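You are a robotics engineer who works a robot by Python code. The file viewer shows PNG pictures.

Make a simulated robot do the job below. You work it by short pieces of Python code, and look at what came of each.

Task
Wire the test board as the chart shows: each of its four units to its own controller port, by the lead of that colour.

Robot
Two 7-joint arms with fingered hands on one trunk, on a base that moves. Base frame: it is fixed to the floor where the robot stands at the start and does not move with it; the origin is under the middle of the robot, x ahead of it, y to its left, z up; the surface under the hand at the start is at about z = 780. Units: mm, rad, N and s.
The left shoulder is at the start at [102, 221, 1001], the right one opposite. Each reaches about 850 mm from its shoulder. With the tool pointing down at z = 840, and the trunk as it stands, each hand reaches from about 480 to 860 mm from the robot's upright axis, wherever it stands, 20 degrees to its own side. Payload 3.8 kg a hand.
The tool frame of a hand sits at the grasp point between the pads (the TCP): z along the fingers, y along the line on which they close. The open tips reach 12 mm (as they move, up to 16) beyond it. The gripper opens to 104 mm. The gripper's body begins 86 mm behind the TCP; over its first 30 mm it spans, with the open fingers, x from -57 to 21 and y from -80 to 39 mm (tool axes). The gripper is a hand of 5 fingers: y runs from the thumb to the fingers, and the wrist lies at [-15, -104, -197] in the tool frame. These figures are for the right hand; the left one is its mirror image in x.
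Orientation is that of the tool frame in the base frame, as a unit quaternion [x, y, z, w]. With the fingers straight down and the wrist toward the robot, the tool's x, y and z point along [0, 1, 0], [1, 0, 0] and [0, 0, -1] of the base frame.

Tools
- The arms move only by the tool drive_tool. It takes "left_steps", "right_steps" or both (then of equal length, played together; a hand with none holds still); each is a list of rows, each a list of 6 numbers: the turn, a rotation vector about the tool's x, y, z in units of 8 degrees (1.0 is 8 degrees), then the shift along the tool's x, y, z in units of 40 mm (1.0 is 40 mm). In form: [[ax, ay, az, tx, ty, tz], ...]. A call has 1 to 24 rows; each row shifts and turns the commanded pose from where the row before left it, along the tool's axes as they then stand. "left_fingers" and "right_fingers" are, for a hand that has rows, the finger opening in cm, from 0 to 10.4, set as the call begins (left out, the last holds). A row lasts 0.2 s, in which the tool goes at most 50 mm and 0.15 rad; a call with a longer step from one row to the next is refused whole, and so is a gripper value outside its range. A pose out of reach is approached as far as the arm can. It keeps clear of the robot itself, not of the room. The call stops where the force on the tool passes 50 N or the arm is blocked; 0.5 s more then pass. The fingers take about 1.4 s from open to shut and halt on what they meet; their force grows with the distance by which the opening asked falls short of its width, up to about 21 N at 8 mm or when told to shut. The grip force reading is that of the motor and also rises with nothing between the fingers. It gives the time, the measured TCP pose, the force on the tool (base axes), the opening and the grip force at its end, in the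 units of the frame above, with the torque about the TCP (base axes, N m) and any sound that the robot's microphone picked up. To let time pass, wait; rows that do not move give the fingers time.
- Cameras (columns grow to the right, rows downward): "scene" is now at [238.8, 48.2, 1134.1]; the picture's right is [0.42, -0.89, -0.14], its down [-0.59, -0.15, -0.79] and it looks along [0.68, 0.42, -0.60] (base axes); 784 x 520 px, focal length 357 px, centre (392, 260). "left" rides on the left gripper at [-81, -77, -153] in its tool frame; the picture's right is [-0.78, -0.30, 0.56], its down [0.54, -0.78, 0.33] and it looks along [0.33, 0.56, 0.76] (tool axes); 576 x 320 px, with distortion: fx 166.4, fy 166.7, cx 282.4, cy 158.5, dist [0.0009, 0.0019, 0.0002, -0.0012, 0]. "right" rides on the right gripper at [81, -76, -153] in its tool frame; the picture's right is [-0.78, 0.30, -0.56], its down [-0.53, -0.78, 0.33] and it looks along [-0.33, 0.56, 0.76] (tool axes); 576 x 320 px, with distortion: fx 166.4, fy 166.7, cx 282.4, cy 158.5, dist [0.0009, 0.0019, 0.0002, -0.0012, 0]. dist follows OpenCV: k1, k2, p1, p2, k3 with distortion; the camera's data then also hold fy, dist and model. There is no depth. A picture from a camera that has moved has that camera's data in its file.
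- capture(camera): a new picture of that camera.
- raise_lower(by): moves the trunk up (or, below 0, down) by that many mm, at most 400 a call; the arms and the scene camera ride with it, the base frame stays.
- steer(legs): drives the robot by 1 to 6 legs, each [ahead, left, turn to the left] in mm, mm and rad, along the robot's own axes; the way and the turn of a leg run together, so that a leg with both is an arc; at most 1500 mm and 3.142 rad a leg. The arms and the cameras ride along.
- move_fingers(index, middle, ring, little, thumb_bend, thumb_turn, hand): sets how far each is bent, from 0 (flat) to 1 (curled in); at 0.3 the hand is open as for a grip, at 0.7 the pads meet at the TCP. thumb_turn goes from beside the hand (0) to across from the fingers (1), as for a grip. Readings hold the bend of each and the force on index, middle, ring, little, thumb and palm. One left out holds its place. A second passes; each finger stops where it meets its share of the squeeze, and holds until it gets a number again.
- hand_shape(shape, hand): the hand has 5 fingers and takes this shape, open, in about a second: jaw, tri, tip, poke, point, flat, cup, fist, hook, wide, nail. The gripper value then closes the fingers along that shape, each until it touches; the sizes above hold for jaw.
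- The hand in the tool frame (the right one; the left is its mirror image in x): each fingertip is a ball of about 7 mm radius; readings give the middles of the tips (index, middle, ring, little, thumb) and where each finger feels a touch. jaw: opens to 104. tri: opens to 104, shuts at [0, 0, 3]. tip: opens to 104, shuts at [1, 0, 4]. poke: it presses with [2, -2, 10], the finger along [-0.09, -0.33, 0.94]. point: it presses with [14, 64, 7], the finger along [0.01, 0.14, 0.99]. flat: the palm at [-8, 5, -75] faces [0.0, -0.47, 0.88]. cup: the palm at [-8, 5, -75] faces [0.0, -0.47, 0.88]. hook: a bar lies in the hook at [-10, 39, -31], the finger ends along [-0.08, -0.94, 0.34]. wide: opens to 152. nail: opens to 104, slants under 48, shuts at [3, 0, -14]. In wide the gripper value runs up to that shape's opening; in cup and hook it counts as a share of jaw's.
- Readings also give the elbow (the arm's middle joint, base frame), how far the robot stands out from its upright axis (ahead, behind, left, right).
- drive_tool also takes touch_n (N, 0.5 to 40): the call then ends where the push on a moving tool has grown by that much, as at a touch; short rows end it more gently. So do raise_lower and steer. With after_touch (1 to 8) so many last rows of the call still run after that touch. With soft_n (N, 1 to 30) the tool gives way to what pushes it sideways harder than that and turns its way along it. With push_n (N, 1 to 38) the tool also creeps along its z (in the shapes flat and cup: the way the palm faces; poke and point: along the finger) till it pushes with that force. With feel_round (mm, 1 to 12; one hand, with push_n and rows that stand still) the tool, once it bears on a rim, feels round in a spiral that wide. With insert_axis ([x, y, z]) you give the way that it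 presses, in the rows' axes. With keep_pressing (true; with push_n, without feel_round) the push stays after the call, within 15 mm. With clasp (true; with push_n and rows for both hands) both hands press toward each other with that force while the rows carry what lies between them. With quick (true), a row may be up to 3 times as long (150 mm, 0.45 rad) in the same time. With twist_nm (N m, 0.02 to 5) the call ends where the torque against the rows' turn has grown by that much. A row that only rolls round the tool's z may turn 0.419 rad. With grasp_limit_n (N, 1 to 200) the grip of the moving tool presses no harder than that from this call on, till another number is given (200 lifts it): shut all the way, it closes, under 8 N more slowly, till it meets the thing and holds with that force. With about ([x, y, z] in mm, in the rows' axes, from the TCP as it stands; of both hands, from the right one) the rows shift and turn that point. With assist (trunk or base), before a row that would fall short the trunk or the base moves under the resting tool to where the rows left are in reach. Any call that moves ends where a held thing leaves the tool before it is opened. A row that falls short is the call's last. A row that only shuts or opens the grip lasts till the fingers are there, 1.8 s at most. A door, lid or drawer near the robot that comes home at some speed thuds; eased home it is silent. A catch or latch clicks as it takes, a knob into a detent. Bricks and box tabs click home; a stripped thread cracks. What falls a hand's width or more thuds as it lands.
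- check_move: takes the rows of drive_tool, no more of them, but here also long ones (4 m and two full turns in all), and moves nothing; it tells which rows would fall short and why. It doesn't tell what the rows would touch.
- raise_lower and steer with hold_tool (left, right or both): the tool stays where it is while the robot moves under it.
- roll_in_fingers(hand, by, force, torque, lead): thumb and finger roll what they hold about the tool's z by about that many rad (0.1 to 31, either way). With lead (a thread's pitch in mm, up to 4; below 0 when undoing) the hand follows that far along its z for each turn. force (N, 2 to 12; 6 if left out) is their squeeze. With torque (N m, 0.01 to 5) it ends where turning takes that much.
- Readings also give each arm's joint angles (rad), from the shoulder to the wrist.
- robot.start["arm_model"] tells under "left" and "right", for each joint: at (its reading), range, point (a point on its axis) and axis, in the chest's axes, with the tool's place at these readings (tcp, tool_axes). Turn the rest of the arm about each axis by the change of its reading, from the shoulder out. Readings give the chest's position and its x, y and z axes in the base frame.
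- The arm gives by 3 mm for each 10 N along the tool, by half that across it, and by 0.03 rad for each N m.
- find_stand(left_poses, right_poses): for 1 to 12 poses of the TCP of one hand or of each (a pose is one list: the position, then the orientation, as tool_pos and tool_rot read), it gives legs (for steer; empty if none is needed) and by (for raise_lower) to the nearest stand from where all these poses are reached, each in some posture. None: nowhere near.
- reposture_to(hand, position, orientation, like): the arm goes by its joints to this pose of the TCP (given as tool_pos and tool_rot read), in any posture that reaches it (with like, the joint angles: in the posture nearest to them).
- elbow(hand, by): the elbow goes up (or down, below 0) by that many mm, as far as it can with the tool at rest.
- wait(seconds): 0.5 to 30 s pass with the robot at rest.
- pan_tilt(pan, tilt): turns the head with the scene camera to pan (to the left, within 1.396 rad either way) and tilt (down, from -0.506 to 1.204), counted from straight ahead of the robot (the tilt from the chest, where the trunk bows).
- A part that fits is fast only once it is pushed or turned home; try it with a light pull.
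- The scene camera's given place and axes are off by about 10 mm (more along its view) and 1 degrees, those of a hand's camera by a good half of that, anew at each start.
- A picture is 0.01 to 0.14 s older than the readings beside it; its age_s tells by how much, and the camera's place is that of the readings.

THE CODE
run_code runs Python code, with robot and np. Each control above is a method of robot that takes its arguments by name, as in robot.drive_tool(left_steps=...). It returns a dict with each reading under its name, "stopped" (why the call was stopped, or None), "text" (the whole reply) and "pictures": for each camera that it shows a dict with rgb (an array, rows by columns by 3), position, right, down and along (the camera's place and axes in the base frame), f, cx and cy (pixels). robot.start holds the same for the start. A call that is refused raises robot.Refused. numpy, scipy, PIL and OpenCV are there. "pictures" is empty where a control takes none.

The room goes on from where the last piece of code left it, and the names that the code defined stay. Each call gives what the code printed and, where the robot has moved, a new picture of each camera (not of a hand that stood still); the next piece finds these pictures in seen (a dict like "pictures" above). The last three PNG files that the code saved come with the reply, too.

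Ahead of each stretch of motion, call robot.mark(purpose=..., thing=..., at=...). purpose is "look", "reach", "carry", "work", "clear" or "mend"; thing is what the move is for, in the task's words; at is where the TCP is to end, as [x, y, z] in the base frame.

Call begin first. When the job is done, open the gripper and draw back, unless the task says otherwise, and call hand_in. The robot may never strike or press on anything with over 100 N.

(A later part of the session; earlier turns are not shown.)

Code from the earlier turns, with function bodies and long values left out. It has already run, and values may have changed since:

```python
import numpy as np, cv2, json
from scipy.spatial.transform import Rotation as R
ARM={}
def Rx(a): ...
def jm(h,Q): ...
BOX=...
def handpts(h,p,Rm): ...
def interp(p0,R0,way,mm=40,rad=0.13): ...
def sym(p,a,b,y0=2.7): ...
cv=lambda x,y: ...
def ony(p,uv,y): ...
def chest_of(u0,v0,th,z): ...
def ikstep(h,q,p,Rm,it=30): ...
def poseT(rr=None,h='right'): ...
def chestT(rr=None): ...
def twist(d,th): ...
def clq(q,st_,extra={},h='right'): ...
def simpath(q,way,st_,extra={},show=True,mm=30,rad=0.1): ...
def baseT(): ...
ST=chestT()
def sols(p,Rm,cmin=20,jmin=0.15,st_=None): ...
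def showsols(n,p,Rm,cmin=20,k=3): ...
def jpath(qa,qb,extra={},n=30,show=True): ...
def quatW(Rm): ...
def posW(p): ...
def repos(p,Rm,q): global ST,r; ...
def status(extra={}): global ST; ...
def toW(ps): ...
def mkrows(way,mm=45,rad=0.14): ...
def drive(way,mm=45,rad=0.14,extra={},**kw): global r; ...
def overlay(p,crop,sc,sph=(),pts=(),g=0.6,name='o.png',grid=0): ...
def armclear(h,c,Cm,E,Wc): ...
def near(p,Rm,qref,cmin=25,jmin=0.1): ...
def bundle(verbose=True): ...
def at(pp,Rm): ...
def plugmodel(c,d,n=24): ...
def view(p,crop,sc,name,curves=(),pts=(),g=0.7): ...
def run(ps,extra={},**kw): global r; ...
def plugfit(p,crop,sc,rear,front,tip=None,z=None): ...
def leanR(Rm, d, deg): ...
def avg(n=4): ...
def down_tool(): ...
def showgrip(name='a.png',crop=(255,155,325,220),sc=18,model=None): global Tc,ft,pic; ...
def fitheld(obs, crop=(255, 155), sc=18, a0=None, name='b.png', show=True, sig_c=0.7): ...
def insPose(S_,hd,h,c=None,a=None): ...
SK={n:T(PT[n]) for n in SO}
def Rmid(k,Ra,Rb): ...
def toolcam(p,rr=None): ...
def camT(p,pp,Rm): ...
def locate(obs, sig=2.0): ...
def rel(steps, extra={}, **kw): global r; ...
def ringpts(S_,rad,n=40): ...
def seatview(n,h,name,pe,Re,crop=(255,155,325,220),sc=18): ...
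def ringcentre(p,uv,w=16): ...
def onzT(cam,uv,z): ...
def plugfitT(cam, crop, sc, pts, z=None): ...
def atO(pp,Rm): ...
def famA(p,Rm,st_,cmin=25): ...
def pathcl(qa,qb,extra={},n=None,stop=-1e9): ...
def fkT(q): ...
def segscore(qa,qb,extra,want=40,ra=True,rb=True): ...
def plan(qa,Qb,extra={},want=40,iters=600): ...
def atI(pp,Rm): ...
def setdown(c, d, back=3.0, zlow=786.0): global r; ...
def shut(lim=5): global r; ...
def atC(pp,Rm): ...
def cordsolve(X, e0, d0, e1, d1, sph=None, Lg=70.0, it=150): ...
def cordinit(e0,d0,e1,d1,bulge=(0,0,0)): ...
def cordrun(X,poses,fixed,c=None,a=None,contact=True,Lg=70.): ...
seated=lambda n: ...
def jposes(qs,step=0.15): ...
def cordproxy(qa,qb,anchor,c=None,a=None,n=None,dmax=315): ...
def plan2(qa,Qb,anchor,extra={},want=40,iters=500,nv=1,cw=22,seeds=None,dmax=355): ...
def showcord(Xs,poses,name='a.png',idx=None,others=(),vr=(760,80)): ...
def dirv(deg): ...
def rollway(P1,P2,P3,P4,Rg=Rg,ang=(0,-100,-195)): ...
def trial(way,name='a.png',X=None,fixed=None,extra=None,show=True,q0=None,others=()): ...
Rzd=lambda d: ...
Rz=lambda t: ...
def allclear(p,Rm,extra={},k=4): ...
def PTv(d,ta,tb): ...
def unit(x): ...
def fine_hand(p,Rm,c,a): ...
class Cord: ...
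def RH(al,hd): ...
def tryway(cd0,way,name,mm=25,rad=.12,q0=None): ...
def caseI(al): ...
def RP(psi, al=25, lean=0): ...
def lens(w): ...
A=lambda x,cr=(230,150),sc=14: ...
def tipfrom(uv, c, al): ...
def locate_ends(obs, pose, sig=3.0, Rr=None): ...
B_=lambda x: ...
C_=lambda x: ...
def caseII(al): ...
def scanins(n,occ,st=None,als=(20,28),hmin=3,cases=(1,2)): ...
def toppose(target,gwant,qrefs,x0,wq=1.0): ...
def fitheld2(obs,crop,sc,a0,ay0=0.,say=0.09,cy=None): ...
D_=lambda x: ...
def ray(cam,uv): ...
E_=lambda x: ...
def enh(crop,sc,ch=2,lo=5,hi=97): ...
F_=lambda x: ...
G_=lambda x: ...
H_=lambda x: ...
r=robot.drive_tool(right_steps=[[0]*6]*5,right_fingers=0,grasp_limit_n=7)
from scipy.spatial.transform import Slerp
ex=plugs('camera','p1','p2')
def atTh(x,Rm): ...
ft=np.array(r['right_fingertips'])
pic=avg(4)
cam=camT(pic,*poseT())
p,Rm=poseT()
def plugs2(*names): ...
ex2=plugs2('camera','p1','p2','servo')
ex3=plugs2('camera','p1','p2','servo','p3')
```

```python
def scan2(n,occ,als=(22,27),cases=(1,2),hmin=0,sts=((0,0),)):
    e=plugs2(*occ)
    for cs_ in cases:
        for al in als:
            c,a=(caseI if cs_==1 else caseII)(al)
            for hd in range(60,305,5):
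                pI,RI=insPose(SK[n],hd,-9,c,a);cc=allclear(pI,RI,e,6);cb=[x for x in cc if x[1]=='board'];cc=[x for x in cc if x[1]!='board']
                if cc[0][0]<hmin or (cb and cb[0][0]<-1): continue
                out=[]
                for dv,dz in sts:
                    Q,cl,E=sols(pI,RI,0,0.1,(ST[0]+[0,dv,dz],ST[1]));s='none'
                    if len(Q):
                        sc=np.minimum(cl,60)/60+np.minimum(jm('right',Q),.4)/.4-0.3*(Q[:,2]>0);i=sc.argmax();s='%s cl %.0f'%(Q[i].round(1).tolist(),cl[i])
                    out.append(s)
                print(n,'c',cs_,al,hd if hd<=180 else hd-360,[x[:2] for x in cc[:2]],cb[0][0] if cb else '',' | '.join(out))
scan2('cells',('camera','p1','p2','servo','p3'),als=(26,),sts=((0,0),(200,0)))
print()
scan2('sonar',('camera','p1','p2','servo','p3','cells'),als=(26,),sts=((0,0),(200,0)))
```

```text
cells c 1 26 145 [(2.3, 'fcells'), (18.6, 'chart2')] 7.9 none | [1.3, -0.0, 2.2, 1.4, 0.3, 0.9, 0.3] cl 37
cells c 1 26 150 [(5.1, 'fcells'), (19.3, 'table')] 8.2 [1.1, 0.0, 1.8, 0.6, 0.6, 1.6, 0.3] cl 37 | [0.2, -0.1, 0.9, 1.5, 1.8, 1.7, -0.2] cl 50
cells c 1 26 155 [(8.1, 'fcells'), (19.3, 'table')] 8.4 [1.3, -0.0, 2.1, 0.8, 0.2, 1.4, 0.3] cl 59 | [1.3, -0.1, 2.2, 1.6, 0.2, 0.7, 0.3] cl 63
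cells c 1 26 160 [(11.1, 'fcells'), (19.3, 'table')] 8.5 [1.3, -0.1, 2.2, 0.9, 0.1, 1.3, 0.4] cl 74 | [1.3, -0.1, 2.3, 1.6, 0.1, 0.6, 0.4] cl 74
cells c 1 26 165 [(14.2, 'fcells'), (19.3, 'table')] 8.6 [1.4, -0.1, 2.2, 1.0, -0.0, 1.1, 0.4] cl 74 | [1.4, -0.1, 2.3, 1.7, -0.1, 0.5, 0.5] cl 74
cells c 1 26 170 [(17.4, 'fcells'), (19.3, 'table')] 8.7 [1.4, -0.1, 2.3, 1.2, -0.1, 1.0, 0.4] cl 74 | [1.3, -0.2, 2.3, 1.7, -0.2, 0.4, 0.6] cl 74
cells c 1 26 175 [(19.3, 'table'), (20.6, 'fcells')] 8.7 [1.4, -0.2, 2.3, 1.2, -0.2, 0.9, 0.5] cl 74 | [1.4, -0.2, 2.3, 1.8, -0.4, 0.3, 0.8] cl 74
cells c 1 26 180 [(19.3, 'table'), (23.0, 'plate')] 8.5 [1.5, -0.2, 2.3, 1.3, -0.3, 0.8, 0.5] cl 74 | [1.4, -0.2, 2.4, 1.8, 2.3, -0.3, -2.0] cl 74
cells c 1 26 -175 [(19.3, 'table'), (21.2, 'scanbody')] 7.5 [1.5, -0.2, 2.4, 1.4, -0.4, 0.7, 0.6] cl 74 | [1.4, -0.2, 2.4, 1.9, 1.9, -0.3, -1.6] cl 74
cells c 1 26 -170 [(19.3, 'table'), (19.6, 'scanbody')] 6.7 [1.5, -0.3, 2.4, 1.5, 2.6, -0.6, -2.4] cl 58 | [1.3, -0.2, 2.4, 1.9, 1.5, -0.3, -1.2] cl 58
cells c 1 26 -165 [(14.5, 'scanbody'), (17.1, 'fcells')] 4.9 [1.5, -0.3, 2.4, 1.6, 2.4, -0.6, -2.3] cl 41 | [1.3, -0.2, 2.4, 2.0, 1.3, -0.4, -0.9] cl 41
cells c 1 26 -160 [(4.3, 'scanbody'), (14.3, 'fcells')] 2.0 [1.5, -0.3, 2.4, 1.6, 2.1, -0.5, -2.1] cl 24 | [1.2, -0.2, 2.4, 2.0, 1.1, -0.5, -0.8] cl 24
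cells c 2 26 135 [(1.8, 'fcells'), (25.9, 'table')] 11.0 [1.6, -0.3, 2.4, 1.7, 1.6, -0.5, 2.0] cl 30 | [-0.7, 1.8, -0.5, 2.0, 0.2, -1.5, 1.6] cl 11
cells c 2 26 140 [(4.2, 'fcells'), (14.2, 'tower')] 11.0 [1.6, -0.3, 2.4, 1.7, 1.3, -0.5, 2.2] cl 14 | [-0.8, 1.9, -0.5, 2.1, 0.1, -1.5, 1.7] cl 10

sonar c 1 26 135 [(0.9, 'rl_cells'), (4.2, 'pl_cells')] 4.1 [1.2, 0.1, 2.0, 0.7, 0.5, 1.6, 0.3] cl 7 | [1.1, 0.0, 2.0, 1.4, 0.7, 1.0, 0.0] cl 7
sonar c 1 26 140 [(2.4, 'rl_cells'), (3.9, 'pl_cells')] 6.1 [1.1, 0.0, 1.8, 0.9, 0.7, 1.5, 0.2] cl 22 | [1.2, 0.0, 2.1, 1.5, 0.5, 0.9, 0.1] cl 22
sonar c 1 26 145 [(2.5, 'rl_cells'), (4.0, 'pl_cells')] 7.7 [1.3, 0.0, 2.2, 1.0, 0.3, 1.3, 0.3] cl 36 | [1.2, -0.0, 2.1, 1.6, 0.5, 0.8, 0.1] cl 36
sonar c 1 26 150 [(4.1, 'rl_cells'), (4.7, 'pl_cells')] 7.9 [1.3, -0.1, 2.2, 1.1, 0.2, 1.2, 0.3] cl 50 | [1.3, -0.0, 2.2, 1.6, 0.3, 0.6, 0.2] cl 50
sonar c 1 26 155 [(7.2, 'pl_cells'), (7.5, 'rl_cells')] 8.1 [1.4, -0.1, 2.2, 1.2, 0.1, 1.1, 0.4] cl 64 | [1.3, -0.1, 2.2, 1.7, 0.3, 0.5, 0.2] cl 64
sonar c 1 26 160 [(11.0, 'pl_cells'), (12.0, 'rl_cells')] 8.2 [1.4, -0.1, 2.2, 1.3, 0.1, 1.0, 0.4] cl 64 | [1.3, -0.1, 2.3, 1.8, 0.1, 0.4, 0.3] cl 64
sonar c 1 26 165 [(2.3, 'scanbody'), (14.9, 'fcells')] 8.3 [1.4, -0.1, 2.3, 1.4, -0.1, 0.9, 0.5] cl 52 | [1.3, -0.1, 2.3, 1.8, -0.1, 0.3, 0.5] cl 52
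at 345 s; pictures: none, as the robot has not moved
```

```python
print(ARM['right']['rng'].T)
def listsols(p,Rm,st,cmin=10):
    Q,cl,E=sols(p,Rm,cmin,0.12,st)
    for f3 in(-1,1):
      for f6 in(1,-1):
        m=np.where((Q[:,2]*f3>0)&(Q[:,5]*f6>0))[0] if len(Q) else []
        if len(m):
            sc=np.minimum(cl[m],60)/60+np.minimum(jm('right',Q[m]),.4)/.4;i=m[sc.argmax()]
            print('     ',Q[i].round(2).tolist(),'cl %.0f'%cl[i],'E',E[i].round(0),len(m))
c1,a1=caseI(26)
for n,hd in(('cells',170),('cells',185),('sonar',157)):
    for dv in (0,200,350,500):
        print(n,hd,dv);listsols(*insPose(SK[n],hd,-9,c1,a1),(ST[0]+[0,dv,0],ST[1]))
```

```text
[[-1.15 -0.4  -2.57  0.03 -2.86 -2.01 -3.  ]
 [ 2.97  2.57  2.57  2.51  2.86  2.01  3.  ]]
cells 170 0
      [1.42, -0.13, 2.32, 1.15, -0.15, 1.03, 0.44] cl 74 E [  61.  724. 1138.] 21
cells 170 200
      [1.37, 1.4, -2.32, 1.75, -2.29, 1.77, 1.07] cl 25 E [ 304.  641. 1183.] 3
      [1.37, 1.4, -2.32, 1.75, 0.85, -1.77, -2.07] cl 25 E [ 304.  641. 1183.] 3
      [1.35, -0.18, 2.3, 1.75, -0.17, 0.43, 0.59] cl 74 E [  47.  919. 1119.] 13
      [0.09, -0.22, 0.91, 1.75, -1.35, -1.31, 2.75] cl 61 E [-23. 679. 932.] 9
cells 170 350
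      [-0.59, 1.73, -0.75, 1.89, -2.38, 1.46, 1.31] cl 74 E [ 304.  761. 1228.] 8
      [-0.59, 1.73, -0.75, 1.89, 0.76, -1.46, -1.83] cl 74 E [ 304.  761. 1228.] 8
      [-0.47, -0.05, 0.85, 1.89, 2.28, 1.37, -0.27] cl 57 E [-12. 665. 960.] 31
      [1.1, -0.06, 2.29, 1.89, 2.18, -0.05, -1.65] cl 74 E [  74. 1030. 1054.] 20
cells 170 500
      [-0.61, 1.71, -1.14, 1.81, -2.58, 1.16, 1.59] cl 74 E [ 302.  896. 1224.] 6
      [-0.61, 1.71, -1.14, 1.81, 0.57, -1.16, -1.55] cl 74 E [ 302.  896. 1224.] 6
      [-0.75, -0.07, 1.02, 1.81, 2.52, 1.1, -0.17] cl 74 E [ -29.  747. 1010.] 32
      [2.53, 1.43, 2.0, 1.81, 0.57, -1.16, -1.55] cl 74 E [ 302.  896. 1224.] 32
cells 185 0
      [1.47, -0.24, 2.36, 1.41, -0.43, 0.72, 0.61] cl 74 E [  32.  731. 1151.] 4
      [1.47, -0.24, 2.36, 1.41, 2.71, -0.72, -2.53] cl 74 E [  32.  731. 1151.] 3
cells 185 200
      [1.36, -0.18, 2.38, 1.89, -1.26, 0.31, 1.59] cl 74 E [  45.  920. 1119.] 8
      [1.36, -0.18, 2.38, 1.89, 1.88, -0.31, -1.56] cl 74 E [  45.  920. 1119.] 8
cells 185 350
      [-0.85, 1.78, -0.67, 1.97, -2.64, 1.43, 1.45] cl 74 E [ 306.  776. 1229.] 4
      [-0.62, 1.74, -0.86, 1.97, 0.46, -1.46, -1.74] cl 74 E [ 304.  760. 1229.] 7
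      [-0.73, -0.02, 0.76, 1.97, 2.39, 1.17, -0.19] cl 35 E [ -19.  603. 1003.] 19
      [2.52, 1.4, 2.29, 1.97, 0.46, -1.46, -1.74] cl 74 E [ 304.  760. 1229.] 14
cells 185 500
      [-0.12, 1.65, -1.72, 1.81, 0.21, -1.27, -1.46] cl 74 E [ 297.  873. 1215.] 3
      [-0.89, -0.12, 1.0, 1.81, 2.49, 0.78, -0.13] cl 74 E [ -51.  725. 1039.] 15
      [2.3, 1.48, 2.1, 1.81, 0.24, -1.26, -1.41] cl 74 E [ 300.  887. 1209.] 21
sonar 157 0
      [1.37, -0.1, 2.23, 1.24, 0.09, 1.05, 0.37] cl 65 E [  71.  718. 1126.] 24
sonar 157 200
      [1.3, 1.53, -2.29, 1.72, -2.18, 1.72, 1.11] cl 23 E [ 302.  605. 1191.] 3
      [1.3, 1.53, -2.29, 1.72, 0.96, -1.72, -2.03] cl 23 E [ 302.  605. 1191.] 3
      [1.26, -0.07, 2.25, 1.72, 0.22, 0.47, 0.28] cl 69 E [  78.  904. 1096.] 21
      [0.29, -0.25, 1.25, 1.72, -1.49, -1.21, 2.74] cl 65 E [-15. 728. 941.] 9
sonar 157 350
      [-0.55, 1.75, -0.91, 1.79, -2.18, 1.28, 1.33] cl 69 E [ 304.  760. 1234.] 8
      [-0.55, 1.75, -0.91, 1.79, 0.96, -1.28, -1.81] cl 69 E [ 304.  760. 1234.] 8
      [0.85, -0.02, 2.14, 1.79, 1.4, 0.32, -0.67] cl 69 E [  78.  980. 1002.] 41
      [0.85, -0.02, 2.14, 1.79, -1.75, -0.32, 2.48] cl 69 E [  78.  980. 1002.] 31
sonar 157 500
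      [-0.26, 1.65, -1.56, 1.63, -2.38, 0.96, 1.52] cl 69 E [ 298.  877. 1216.] 4
      [-0.26, 1.65, -1.56, 1.63, 0.76, -0.96, -1.63] cl 69 E [ 298.  877. 1216.] 4
      [0.22, 0.01, 2.0, 1.63, 2.18, 0.56, -0.95] cl 69 E [ 50. 969. 931.] 35
      [0.22, 0.01, 2.0, 1.63, -0.96, -0.56, 2.19] cl 69 E [ 50. 969. 931.] 29
at 345 s; pictures: none, as the robot has not moved
```

```python
for al in (-28,-36):
  for ps_ in (80,90,100):
    RG=RP(ps_,al,0);pG,_=at([369,243.4,790],RG);print(ps_,al,allclear(pG,RG,ex2,5));
RG=RP(90,-35,0);pG,_=at([369,243.4,790],RG);listsols(pG,RG,ST,0)
P_,rad_=handpts('right',pG,RG);print(np.c_[P_,rad_].round(0).tolist())
print('hang');listsols(*at([345,330,1210],RP(90,-35)),ST);print('hang2');listsols(*at([345,390,1210],RP(0,-35)),ST)
print('p3');listsols(*insPose(SK['p3'],-146,-9,*caseII(24)),ST)
print('p4');listsols(*insPose(SK['p4'],-165,-9,*caseII(24)),ST)
```

```text
80 -28 [(-10.0, 'board', 1), (-7.1, 'plate', 0), (-0.9, 'table', 3), (13.7, 'pl_camera', 2), (16.2, 'rl_camera', 2)]
90 -28 [(-10.0, 'board', 1), (-7.1, 'plate', 0), (-0.9, 'table', 3), (9.4, 'pl_camera', 1), (12.3, 'rl_camera', 1)]
100 -28 [(-10.0, 'board', 1), (-7.1, 'plate', 0), (-0.9, 'table', 3), (8.7, 'pl_camera', 1), (11.0, 'rl_camera', 1)]
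80 -36 [(-10.0, 'board', 1), (-7.6, 'plate', 0), (-1.1, 'table', 3), (12.4, 'pl_camera', 2), (15.1, 'rl_camera', 2)]
90 -36 [(-10.0, 'board', 1), (-7.6, 'plate', 0), (-1.1, 'table', 3), (9.7, 'pl_camera', 1), (12.2, 'rl_camera', 1)]
100 -36 [(-9.7, 'board', 1), (-7.5, 'plate', 0), (-1.1, 'table', 3), (10.2, 'pl_camera', 1), (12.1, 'rl_camera', 1)]
      [-0.26, 1.85, -1.46, 1.99, 0.23, -0.93, 2.61] cl 33 E [ 299.  399. 1270.] 14
      [2.67, 1.28, 1.86, 1.99, 0.23, -0.91, 2.67] cl 34 E [ 301.  415. 1266.] 4
[[401.0, 247.0, 791.0, 8.0], [417.0, 257.0, 805.0, 10.0], [396.0, 283.0, 839.0, 13.0], [332.0, 245.0, 790.0, 8.0], [320.0, 264.0, 824.0, 11.0], [332.0, 285.0, 853.0, 21.0], [394.0, 242.0, 812.0, 9.0], [392.0, 230.0, 826.0, 9.0], [390.0, 222.0, 845.0, 8.0], [372.0, 242.0, 809.0, 8.0], [370.0, 233.0, 826.0, 8.0], [370.0, 225.0, 841.0, 8.0], [386.0, 244.0, 871.0, 14.0], [375.0, 275.0, 865.0, 22.0], [350.0, 258.0, 884.0, 18.0], [325.0, 292.0, 890.0, 34.0], [299.0, 308.0, 913.0, 38.0], [287.0, 397.0, 863.0, 21.0], [290.0, 364.0, 888.0, 10.0], [290.0, 344.0, 903.0, 10.0], [266.0, 334.0, 949.0, 48.0]]
hang
hang2
      [2.04, 0.22, 1.35, 1.72, 0.31, 1.61, -2.49] cl 117 E [ 161.  673. 1336.] 23
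      [1.71, 0.32, 1.18, 1.72, -2.57, -1.73, 0.38] cl 102 E [ 190.  679. 1252.] 8
p3
      [-0.63, 1.75, -1.2, 1.59, 1.69, 1.56, -1.14] cl 76 E [ 303.  402. 1233.] 8
      [-0.63, 1.75, -1.2, 1.59, -1.46, -1.56, 2.0] cl 76 E [ 303.  402. 1233.] 8
      [2.51, 1.39, 1.94, 1.59, 1.69, 1.56, -1.14] cl 76 E [ 303.  402. 1233.] 5
      [2.51, 1.39, 1.94, 1.59, -1.46, -1.56, 2.0] cl 76 E [ 303.  402. 1233.] 5
p4
      [-0.63, 1.76, -1.24, 1.75, 1.99, 1.59, -1.17] cl 61 E [ 303.  403. 1236.] 8
      [-0.63, 1.76, -1.24, 1.75, -1.15, -1.59, 1.97] cl 61 E [ 303.  403. 1236.] 8
      [2.51, 1.38, 1.9, 1.75, 1.99, 1.59, -1.17] cl 61 E [ 303.  403. 1236.] 5
      [2.51, 1.38, 1.9, 1.75, -1.15, -1.59, 1.97] cl 61 E [ 303.  403. 1236.] 5
at 345 s; pictures: none, as the robot has not moved
```

```python
p,Rm=poseT();q=np.array(r['right_joint angles'])
view(cam,(0,220,160,320),7,'a.png',g=0.6)
TH=np.array([0.5,-35.5,2.])
RG=RP(-90,24,0)
way=[(p+[-3,0,8],RP(175,-65)),(np.array([437,350,885.]),RP(179,-54)),(np.array([420,320,925.]),RP(-168,-30)),(np.array([385,275,925.]),RP(-135,0)),atTh((388,250,880),RP(-100,20)),atTh((387,247,822),RG)]
q2=simpath(q,way,ST,ex2)
simpath(q2,[atTh((387,247,790),RG),atTh((364,247,790),RG)],ST,ex2)
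print(len(interp(p,Rm,way,40,0.14)))
print(allclear(*atTh((387,247,790),RG),ex2,6))
```

```text
-> [444.63 355.13 861.6 ] q [-0.33, 1.81, -1.59, 1.92, 2.24, 1.61, -1.11] elbow [ 299.35  393.94 1259.94] arm 31 (end 31) hand 15 ('rl_servo', 9) err 0.0
   -> [437. 350. 885.] q [-0.39, 1.96, -1.64, 1.96, 2.07, 1.53, -0.87] elbow [ 295.02  414.81 1296.94] arm 34 (end 34) hand 24 ('rl_servo', 9) err 0.0
   -> [420. 320. 925.] q [-0.54, 2.06, -1.75, 1.77, 1.59, 1.56, -0.38] elbow [ 290.76  441.77 1316.64] arm 39 (end 110) hand 30 ('rib1', 17) err 0.0
   -> [385. 275. 925.] q [-0.74, 1.98, -1.61, 1.34, 0.93, 1.64, -0.21] elbow [ 299.99  443.45 1283.63] arm 83 (end 83) hand 45 ('rib1', 17) err 0.0
   -> [353.24 257.3  881.71] q [-0.97, 2.12, -1.2, 1.47, 0.4, 1.24, -0.24] elbow [ 296.62  498.53 1277.01] arm 72 (end 82) hand 46 ('rl_camera', 3) err 0.0
   -> [351.5  248.27 823.62] q [-1.12, 2.05, -0.94, 1.43, 0.21, 1.05, -0.14] elbow [ 301.9   492.56 1247.01] arm 88 (end 91) hand 20 ('rl_camera', 4) err 0.0
   -> [351.5  248.27 791.62] q [-1.12, 1.93, -0.8, 1.35, 0.05, 1.03, -0.01] elbow [ 305.97  463.23 1232.82] arm 62 (end 62) hand 11 ('plate', 3) err 0.0
   -> [328.5  248.27 791.62] q [-1.09, 1.97, -0.85, 1.46, 0.08, 0.96, -0.03] elbow [ 304.98  471.75 1240.18] arm 68 (end 68) hand 16 ('table', 3) err 0.0
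21
[(11.0, 'plate', 3), (13.3, 'board', 4), (15.2, 'pl_camera', 4), (16.0, 'table', 3), (17.7, 'rl_camera', 4), (26.7, 'rl_servo', 15)]
at 345 s; pictures: a.png
```

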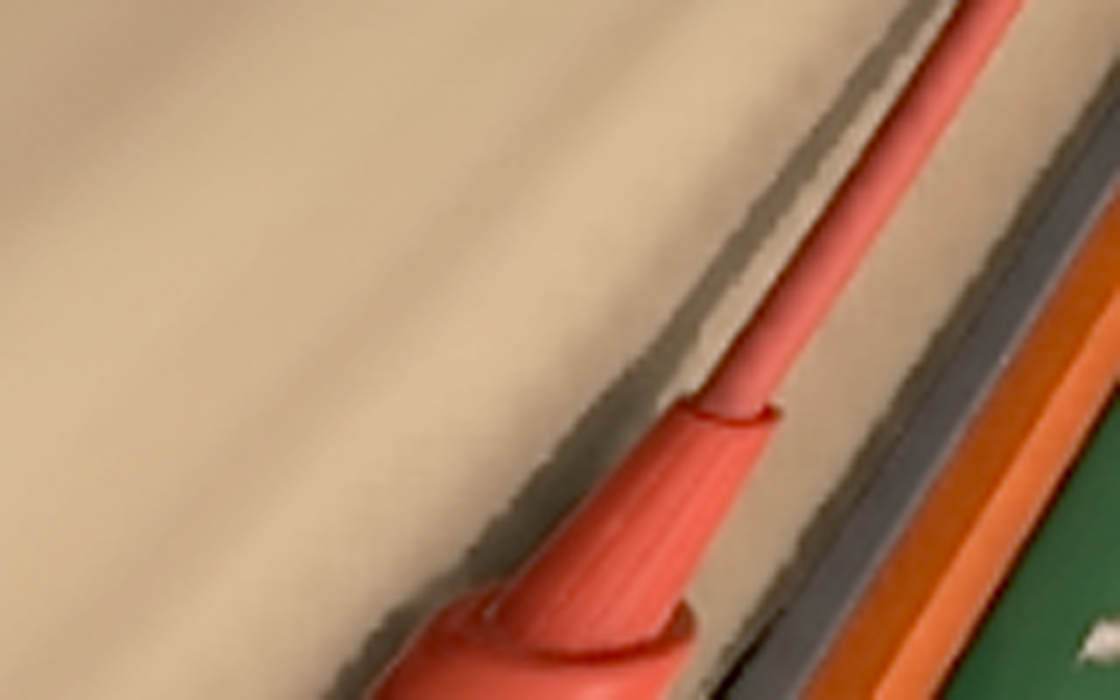

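```python
robot.mark(purpose='clear',thing='blue lead plug in SERVO',at=posW(way[1][0]))
run([(p,Rm)]+interp(p,Rm,way[:2],14,0.08),extra=ex2,right_fingers=5.5,grasp_limit_n=200)
pic=avg(4);cam=camT(pic,*poseT());view(cam,(0,0,576,320),2,'a.png',g=0.7);cam_s=cam
print(r['right_fingertips'])
```

```text
stop: None t 347.4 tcpT [437.23 351.95 884.8 ] z-axis [0.81, -0.01, -0.59] F [0.67 0.28 0.4 ] w 55.1 grip 0.0 [0.1, 0.0, 0.1, 0.1, 0.0, 0.0]
   q [-0.386, 1.958, -1.639, 1.957, 2.07, 1.52, -0.874] elbow [ 292.21  413.52 1297.3 ] armcl 34 hand 31 ('rl_servo', 0) chest [-210.83  458.02 1223.8 ]
   ['stops so far: 1']
   pinch [423.76 351.37 891.8 ] err [ 0.23  1.95 -0.2 ] rot 0.004
[[0.0, 35.7, -9.4], [-8.6, -3.6, -48.2], [-24.9, -7.0, -56.1], [-36.0, -8.8, -61.5], [0.0, -35.0, -9.9]]
at 347 s; pictures: scene, right, a.png
```

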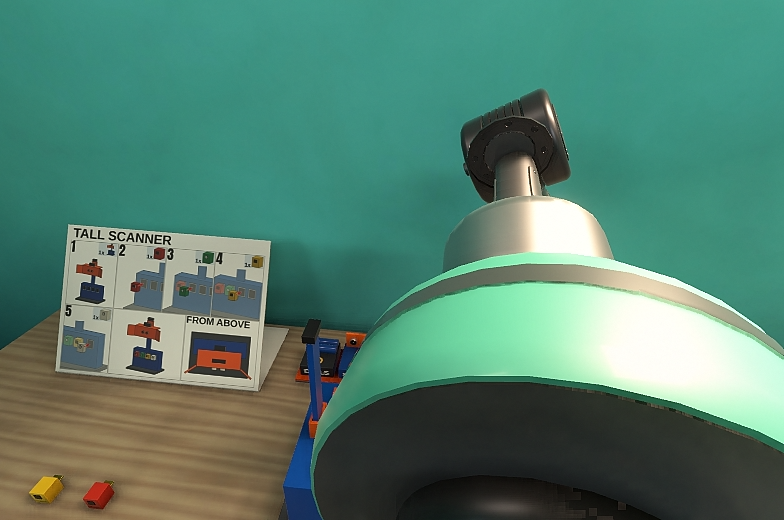

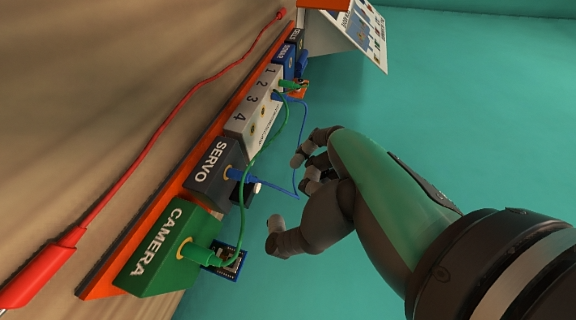

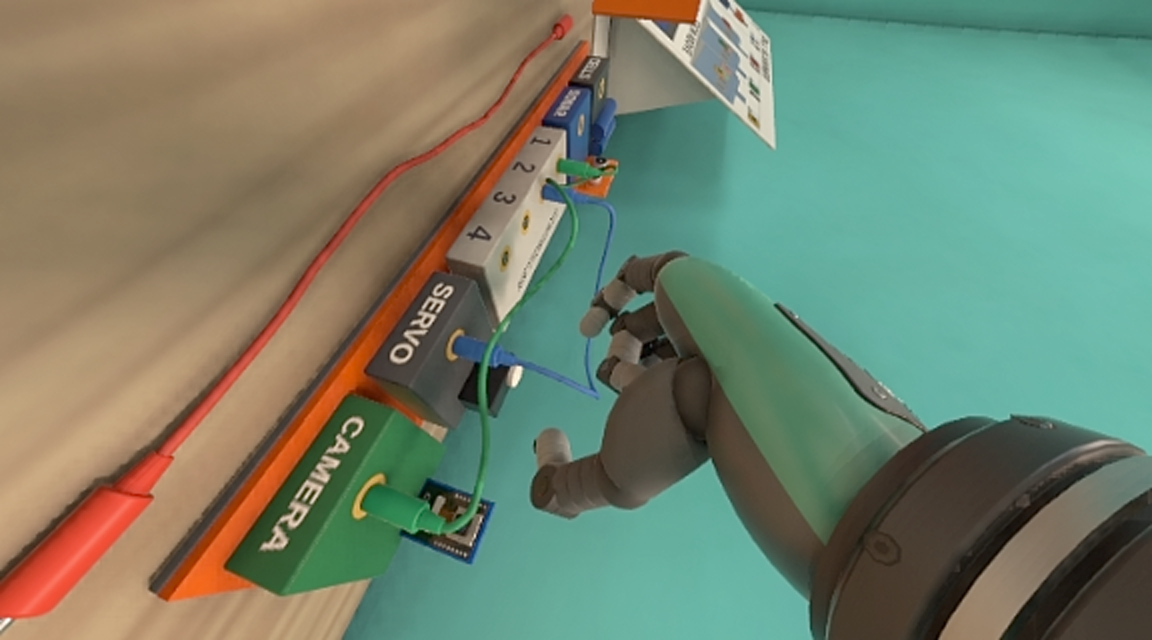

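```python
pT,RT=locate({'servo':A((457,346),(0,0),2),'p4':A((506,259),(0,0),2),'p3':A((526,222),(0,0),2),'camera':A((369,496),(0,0),2)},sig=3)
camL=camT(pic,pT,RT)
cR,dR=plugfitT(camL,(0,0),2,{12.5:(12,603),-12.5:(122,500),-22.5:(164,458)})
view(camL,(0,190,160,320),7,'a.png',plugmodel(cR,dR),g=0.7)
for uv,z in [((150,586),782),((166,598),791),((250,458),782),((400,262),782),((583,43),782),((588,45),791)]: print(uv,onzT(camL,np.array(uv)/2,z))
for uv in [(200,420),(280,320),(350,222),(400,172),(470,125),(520,70),(553,38),(565,24)]: print(uv,onzT(camL,np.array(uv)/2,785))
view(camL,(230,0,320,70),12,'b.png',g=0.7)
```

```text
shift [-1.2  -2.19 -0.79 -2.7   0.09  0.77] res [-0.42 -0.31 -0.14 -0.21  0.21  0.27  0.27  0.22]
plug [371.67 242.6  788.  ] dir [-0.0, -1.0, 0.0] res [ 0.14  3.33  2.03 -3.22 -1.29 -0.54]
(150, 586) [407.34 229.17 782.  ]
(166, 598) [405.95 229.   791.  ]
(250, 458) [405.8 269.9 782. ]
(400, 262) [401.22 375.17 782.  ]
(583, 43) [405.69 736.96 782.  ]
(588, 45) [403.48 725.6  791.  ]
(200, 420) [375.15 276.63 785.  ]
(280, 320) [370.59 314.4  785.  ]
(350, 222) [361.99 361.46 785.  ]
(400, 172) [361.45 399.27 785.  ]
(470, 125) [371.27 468.46 785.  ]
(520, 70) [369.63 551.14 785.  ]
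(553, 38) [371.08 627.01 785.  ]
(565, 24) [370.04 661.28 785.  ]
at 347 s; pictures: a.png, b.png
```

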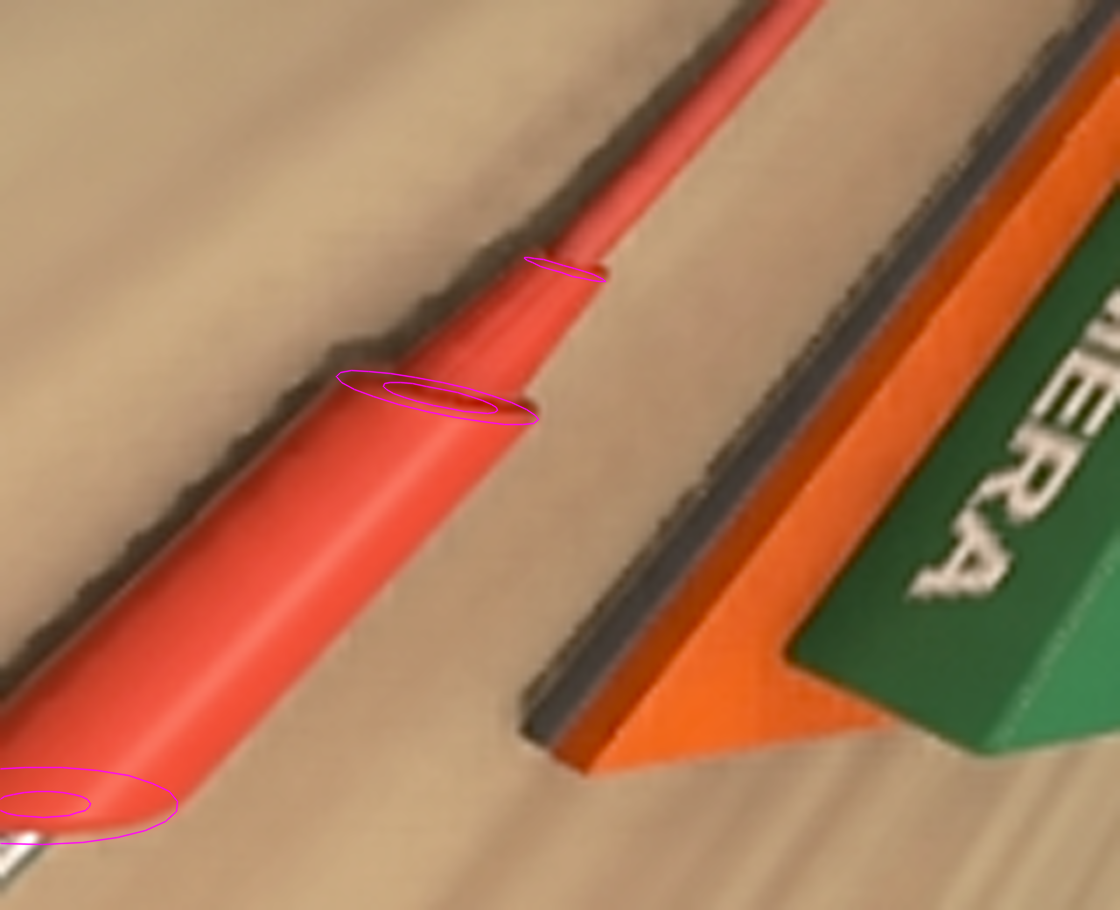

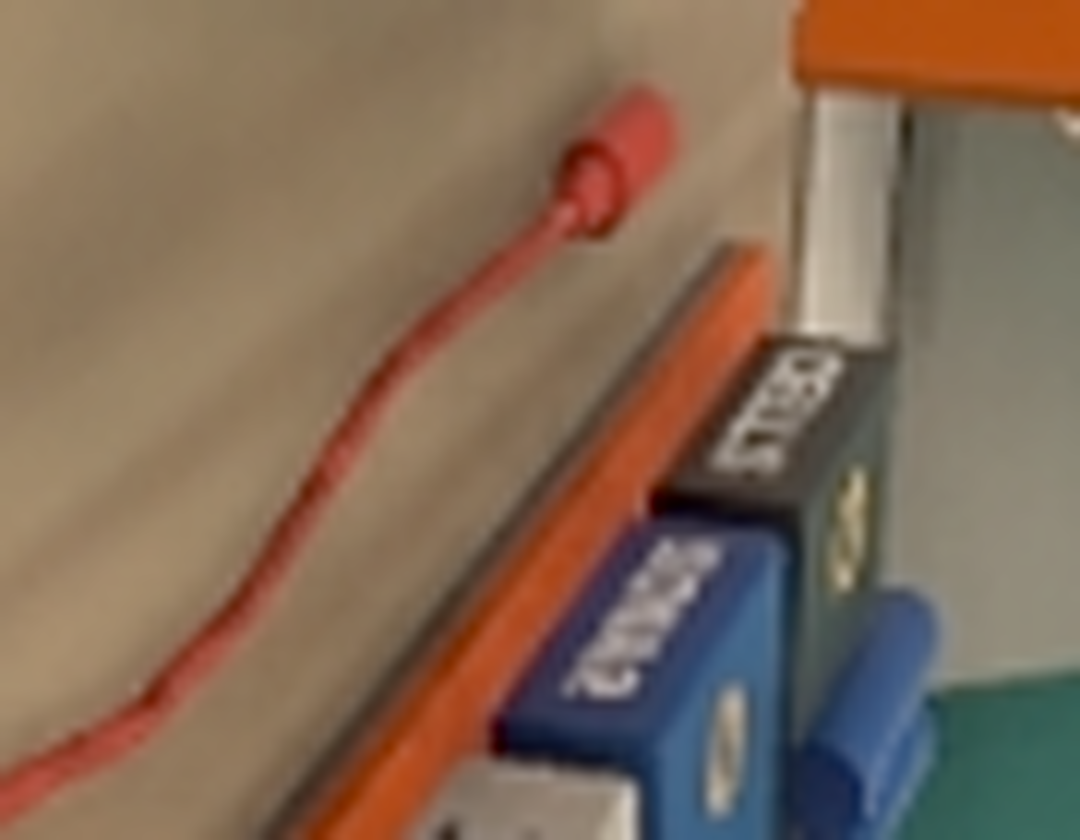

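```python
p,Rm=poseT();q=np.array(r['right_joint angles'])
BOX['plate']=(403,505,226,728,780,792)
TH=np.array([0.5,-43,0.])
RG=RP(-90,24,0)
way=[(np.array([420,320,925.]),RP(-168,-30)),(np.array([385,275,925.]),RP(-135,0)),atTh((390,251,875),RP(-100,20)),atTh((388,249,818),RG)]
q2=simpath(q,way,ST,ex2)
robot.mark(purpose='reach',thing='red lead right plug',at=posW(atTh((387,249,790),RG)[0]))
run(interp(p,Rm,way,40,0.14),extra=ex2,right_fingers=7.0)
pic=avg(4);cam=camT(pic,*poseT());view(cam,(0,0,576,320),2,'a.png',g=0.7);p,Rm=poseT()
ft=np.array(r['right_fingertips']);print(ft[[0,4]],(p+ft@Rm.T).round(1)[[0,4]])
view(cam,(240,190,340,290),10,'b.png',plugmodel(cR,dR),pts=[(406,229,791),(406,270,791)],g=0.7)
```

```text
-> [420. 320. 925.] q [-0.54, 2.07, -1.75, 1.77, 1.59, 1.56, -0.38] elbow [ 290.69  440.95 1317.54] arm 39 (end 110) hand 30 ('rib1', 17) err 0.0
   -> [385. 275. 925.] q [-0.74, 1.99, -1.61, 1.35, 0.93, 1.64, -0.21] elbow [ 300.1   443.   1284.38] arm 83 (end 83) hand 45 ('rib1', 17) err 0.0
   -> [347.73 258.93 874.83] q [-0.98, 2.12, -1.18, 1.49, 0.4, 1.22, -0.23] elbow [ 296.83  498.16 1276.25] arm 75 (end 87) hand 46 ('rl_camera', 3) err 0.0
   -> [345.   249.46 817.8 ] q [-1.12, 2.05, -0.92, 1.46, 0.2, 1.03, -0.13] elbow [ 302.18  491.45 1246.59] arm 87 (end 87) hand 25 ('rl_camera', 4) err 0.0
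stop: None t 351.8 tcpT [348.51 247.55 815.5 ] z-axis [0.0, -0.4, -0.91] F [-0.71  0.04  0.2 ] w 70.6 grip 0.1 [0.0, 0.1, 0.0, 0.0, 0.0, 0.0]
   q [-0.855, 1.946, -1.011, 1.424, -0.04, 1.023, 0.023] elbow [ 304.09  453.18 1264.6 ] armcl 85 hand 21 ('board', 3) chest [-212.    459.88 1225.8 ]
   ['stops so far: 1']
   pinch [349.29 251.51 830.15] err [ 3.51 -1.91 -2.3 ] rot 0.005
[[ -0.5  42.6   2.8]
 [  0.1 -43.3   1.7]] [[305.9 247.  812.6]
 [391.8 246.6 814.1]]
at 352 s; pictures: scene, right, a.png, b.png
```

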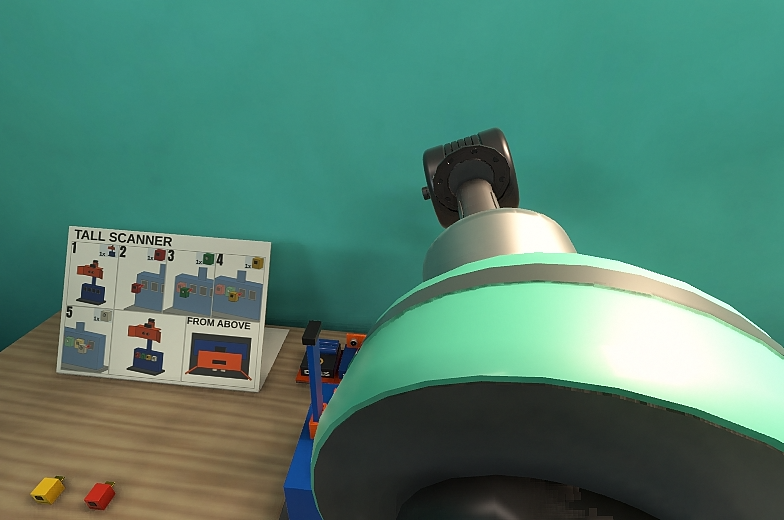

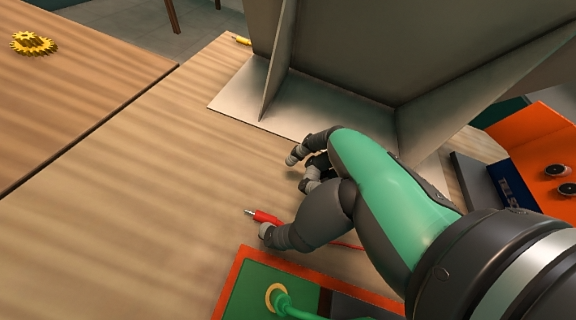

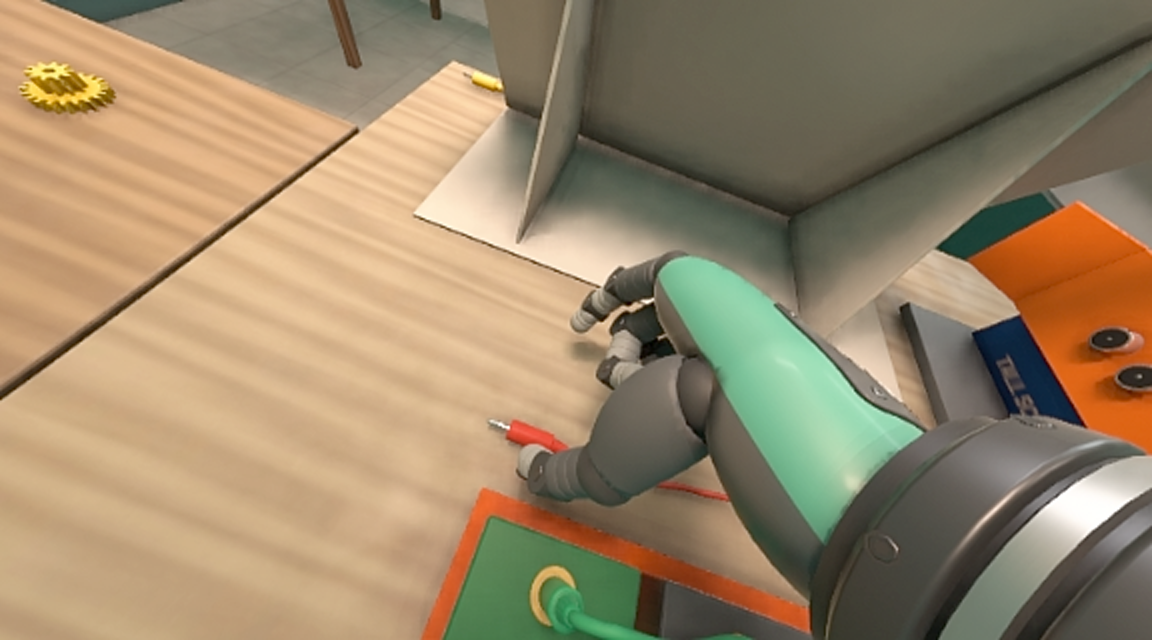

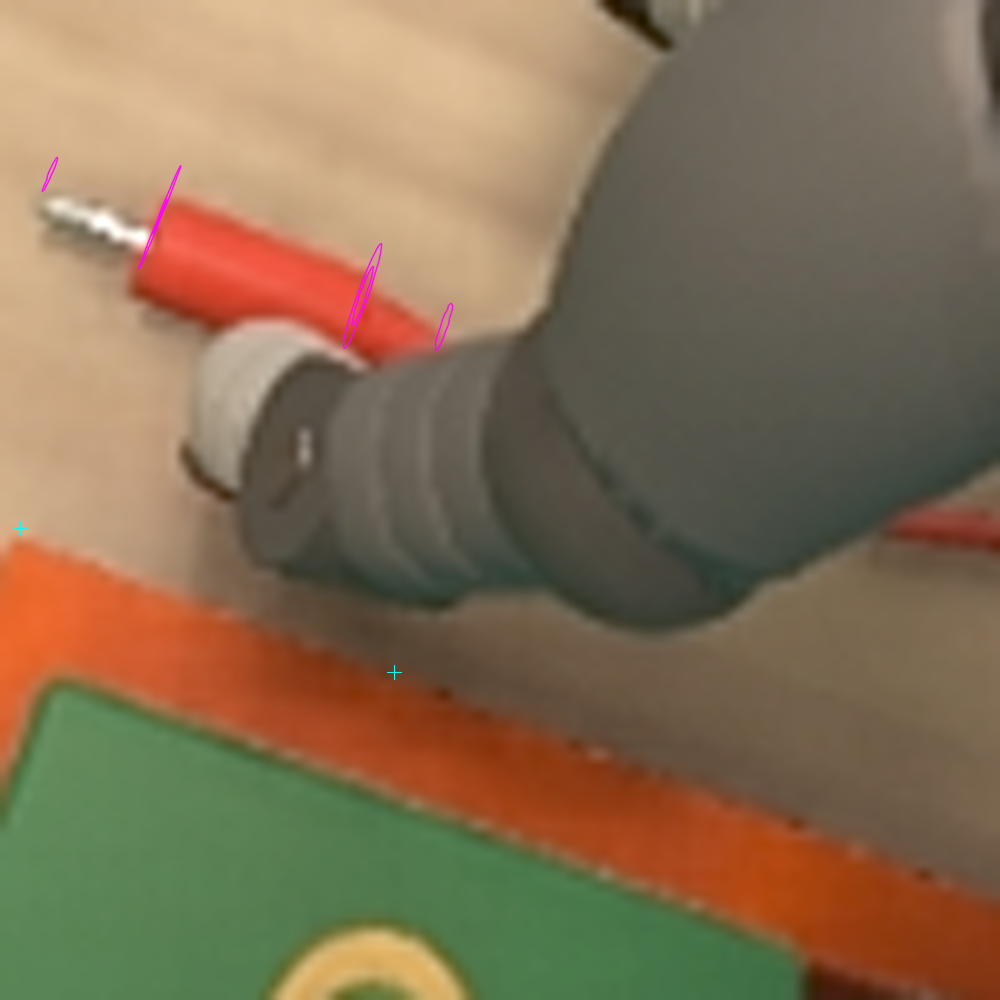

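```python
cR,dR=plugfitT(cam,(240,190),10,{25.5:(42,203),12.5:(152,243),-12.5:(355,322)})
robot.mark(purpose='work',thing='red lead right plug, nudged clear of the board',at=posW(p+[-26,0,-23]))
rel([(-0.5,0.5,-8),(-0.5,0.5,-8),(0,0,-4.5),(-2,0,-2)]+[(-6,0,0)]*4,extra=ex2,touch_n=4)
pic=avg(4);cam=camT(pic,*poseT());p,Rm=poseT()
ft=np.array(r['right_fingertips']);print((p+ft@Rm.T).round(1)[[0,4]])
view(cam,(230,180,330,280),10,'b.png',g=0.7)
```

```text
plug [374.76 242.8  788.  ] dir [0.006, -1.0, 0.0] res [ 0.14 -0.02 -0.17  0.05  0.03 -0.03]
stop: None t 354.3 tcpT [317.04 249.68 794.2 ] z-axis [0.0, -0.4, -0.91] F [ 0.08  0.39 -0.6 ] w 70.6 grip 0.0 [0.0, 0.0, 0.0, 0.0, 0.0, 0.1]
   q [-0.824, 1.915, -0.991, 1.506, -0.105, 0.925, 0.086] elbow [ 303.16  447.86 1257.9 ] armcl 74 hand 18 ('table', 3) chest [-212.09  459.9  1225.7 ]
   ['stops so far: 1']
   moved [-31.47   2.14 -21.3 ] tip z 808.6 touch None
[[274.4 249.2 791.3]
 [359.9 249.8 792.1]]
at 355 s; pictures: scene, right, b.png
```

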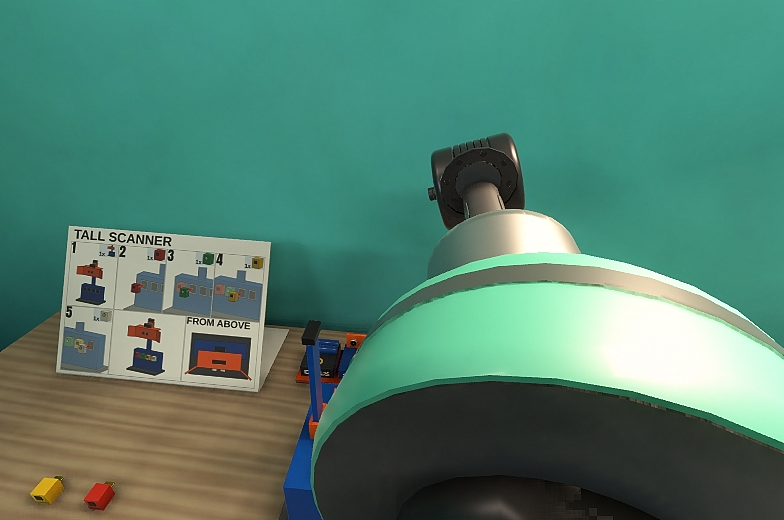

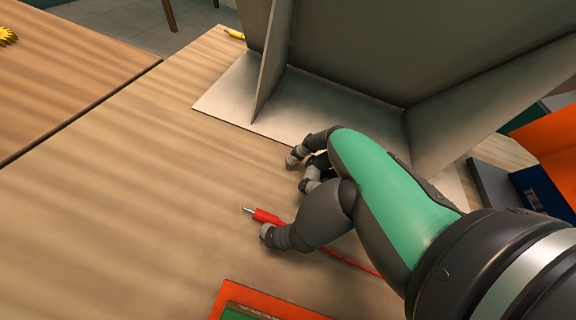

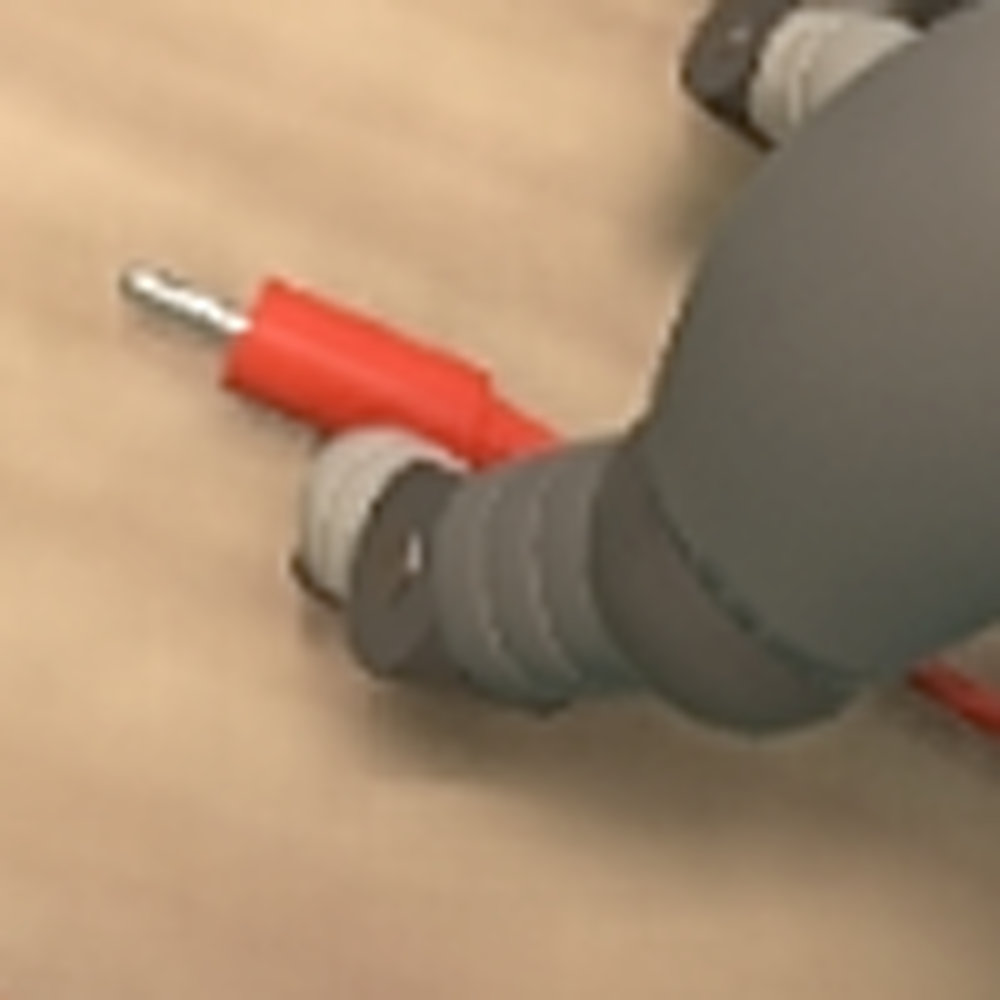

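```python
cR,dR=plugfitT(cam,(230,180),10,{25.5:(125,277),12.5:(248,330),-12.5:(478,425)})
psi=np.degrees(np.arctan2(dR[1],dR[0]));print(psi)
RG=RP(psi,26,0);g=cR-3*dR;pH,_=at([g[0],g[1],816],RG);pG,_=at([g[0],g[1],790],RG);print(allclear(pG,RG,ex2,5))
robot.mark(purpose='reach',thing='red lead right plug',at=posW(pG))
sl=Slerp([0,1],R.from_matrix([Rm,RG]))
ps=[(p+(pH-p)*[k,k,0]+[0,0,(pH-p)[2]*kz],sl(k).as_matrix()) for k,kz in((.45,.8),(.8,1),(1,1),(1,1))]
run(ps,extra=ex2,right_fingers=2.2)
pic=avg(4);cam=camT(pic,*poseT());view(cam,(255,170,310,220),20,'a.png',g=0.7)
```

```text
plug [347.23 244.57 788.  ] dir [-0.026, -1.0, 0.0] res [ 0.47  0.28 -0.06 -0.1  -0.43 -0.13]
-91.46897889542312
[(-0.3, 'table', 3), (6.5, 'board', 4), (10.0, 'plate', 3), (14.2, 'rl_servo', 16), (19.8, 'pl_camera', 4)]
stop: None t 355.8 tcpT [347.45 243.68 800.8 ] z-axis [-0.01, -0.44, -0.9] F [-0.04 -0.2   0.4 ] w 29.3 grip 0.0 [0.0, 0.0, 0.0, 0.0, 0.0, 0.0]
   q [-0.852, 1.873, -0.949, 1.363, -0.147, 1.044, 0.133] elbow [ 305.78  437.78 1247.  ] armcl 68 hand 19 ('pl_camera', 4) chest [-211.98  459.98 1225.7 ]
   ['stops so far: 1']
   pinch [348.38 248.12 815.3 ] err [ 1.06  0.6  -0.71] rot 0.007
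at 356 s; pictures: scene, right, a.png
```

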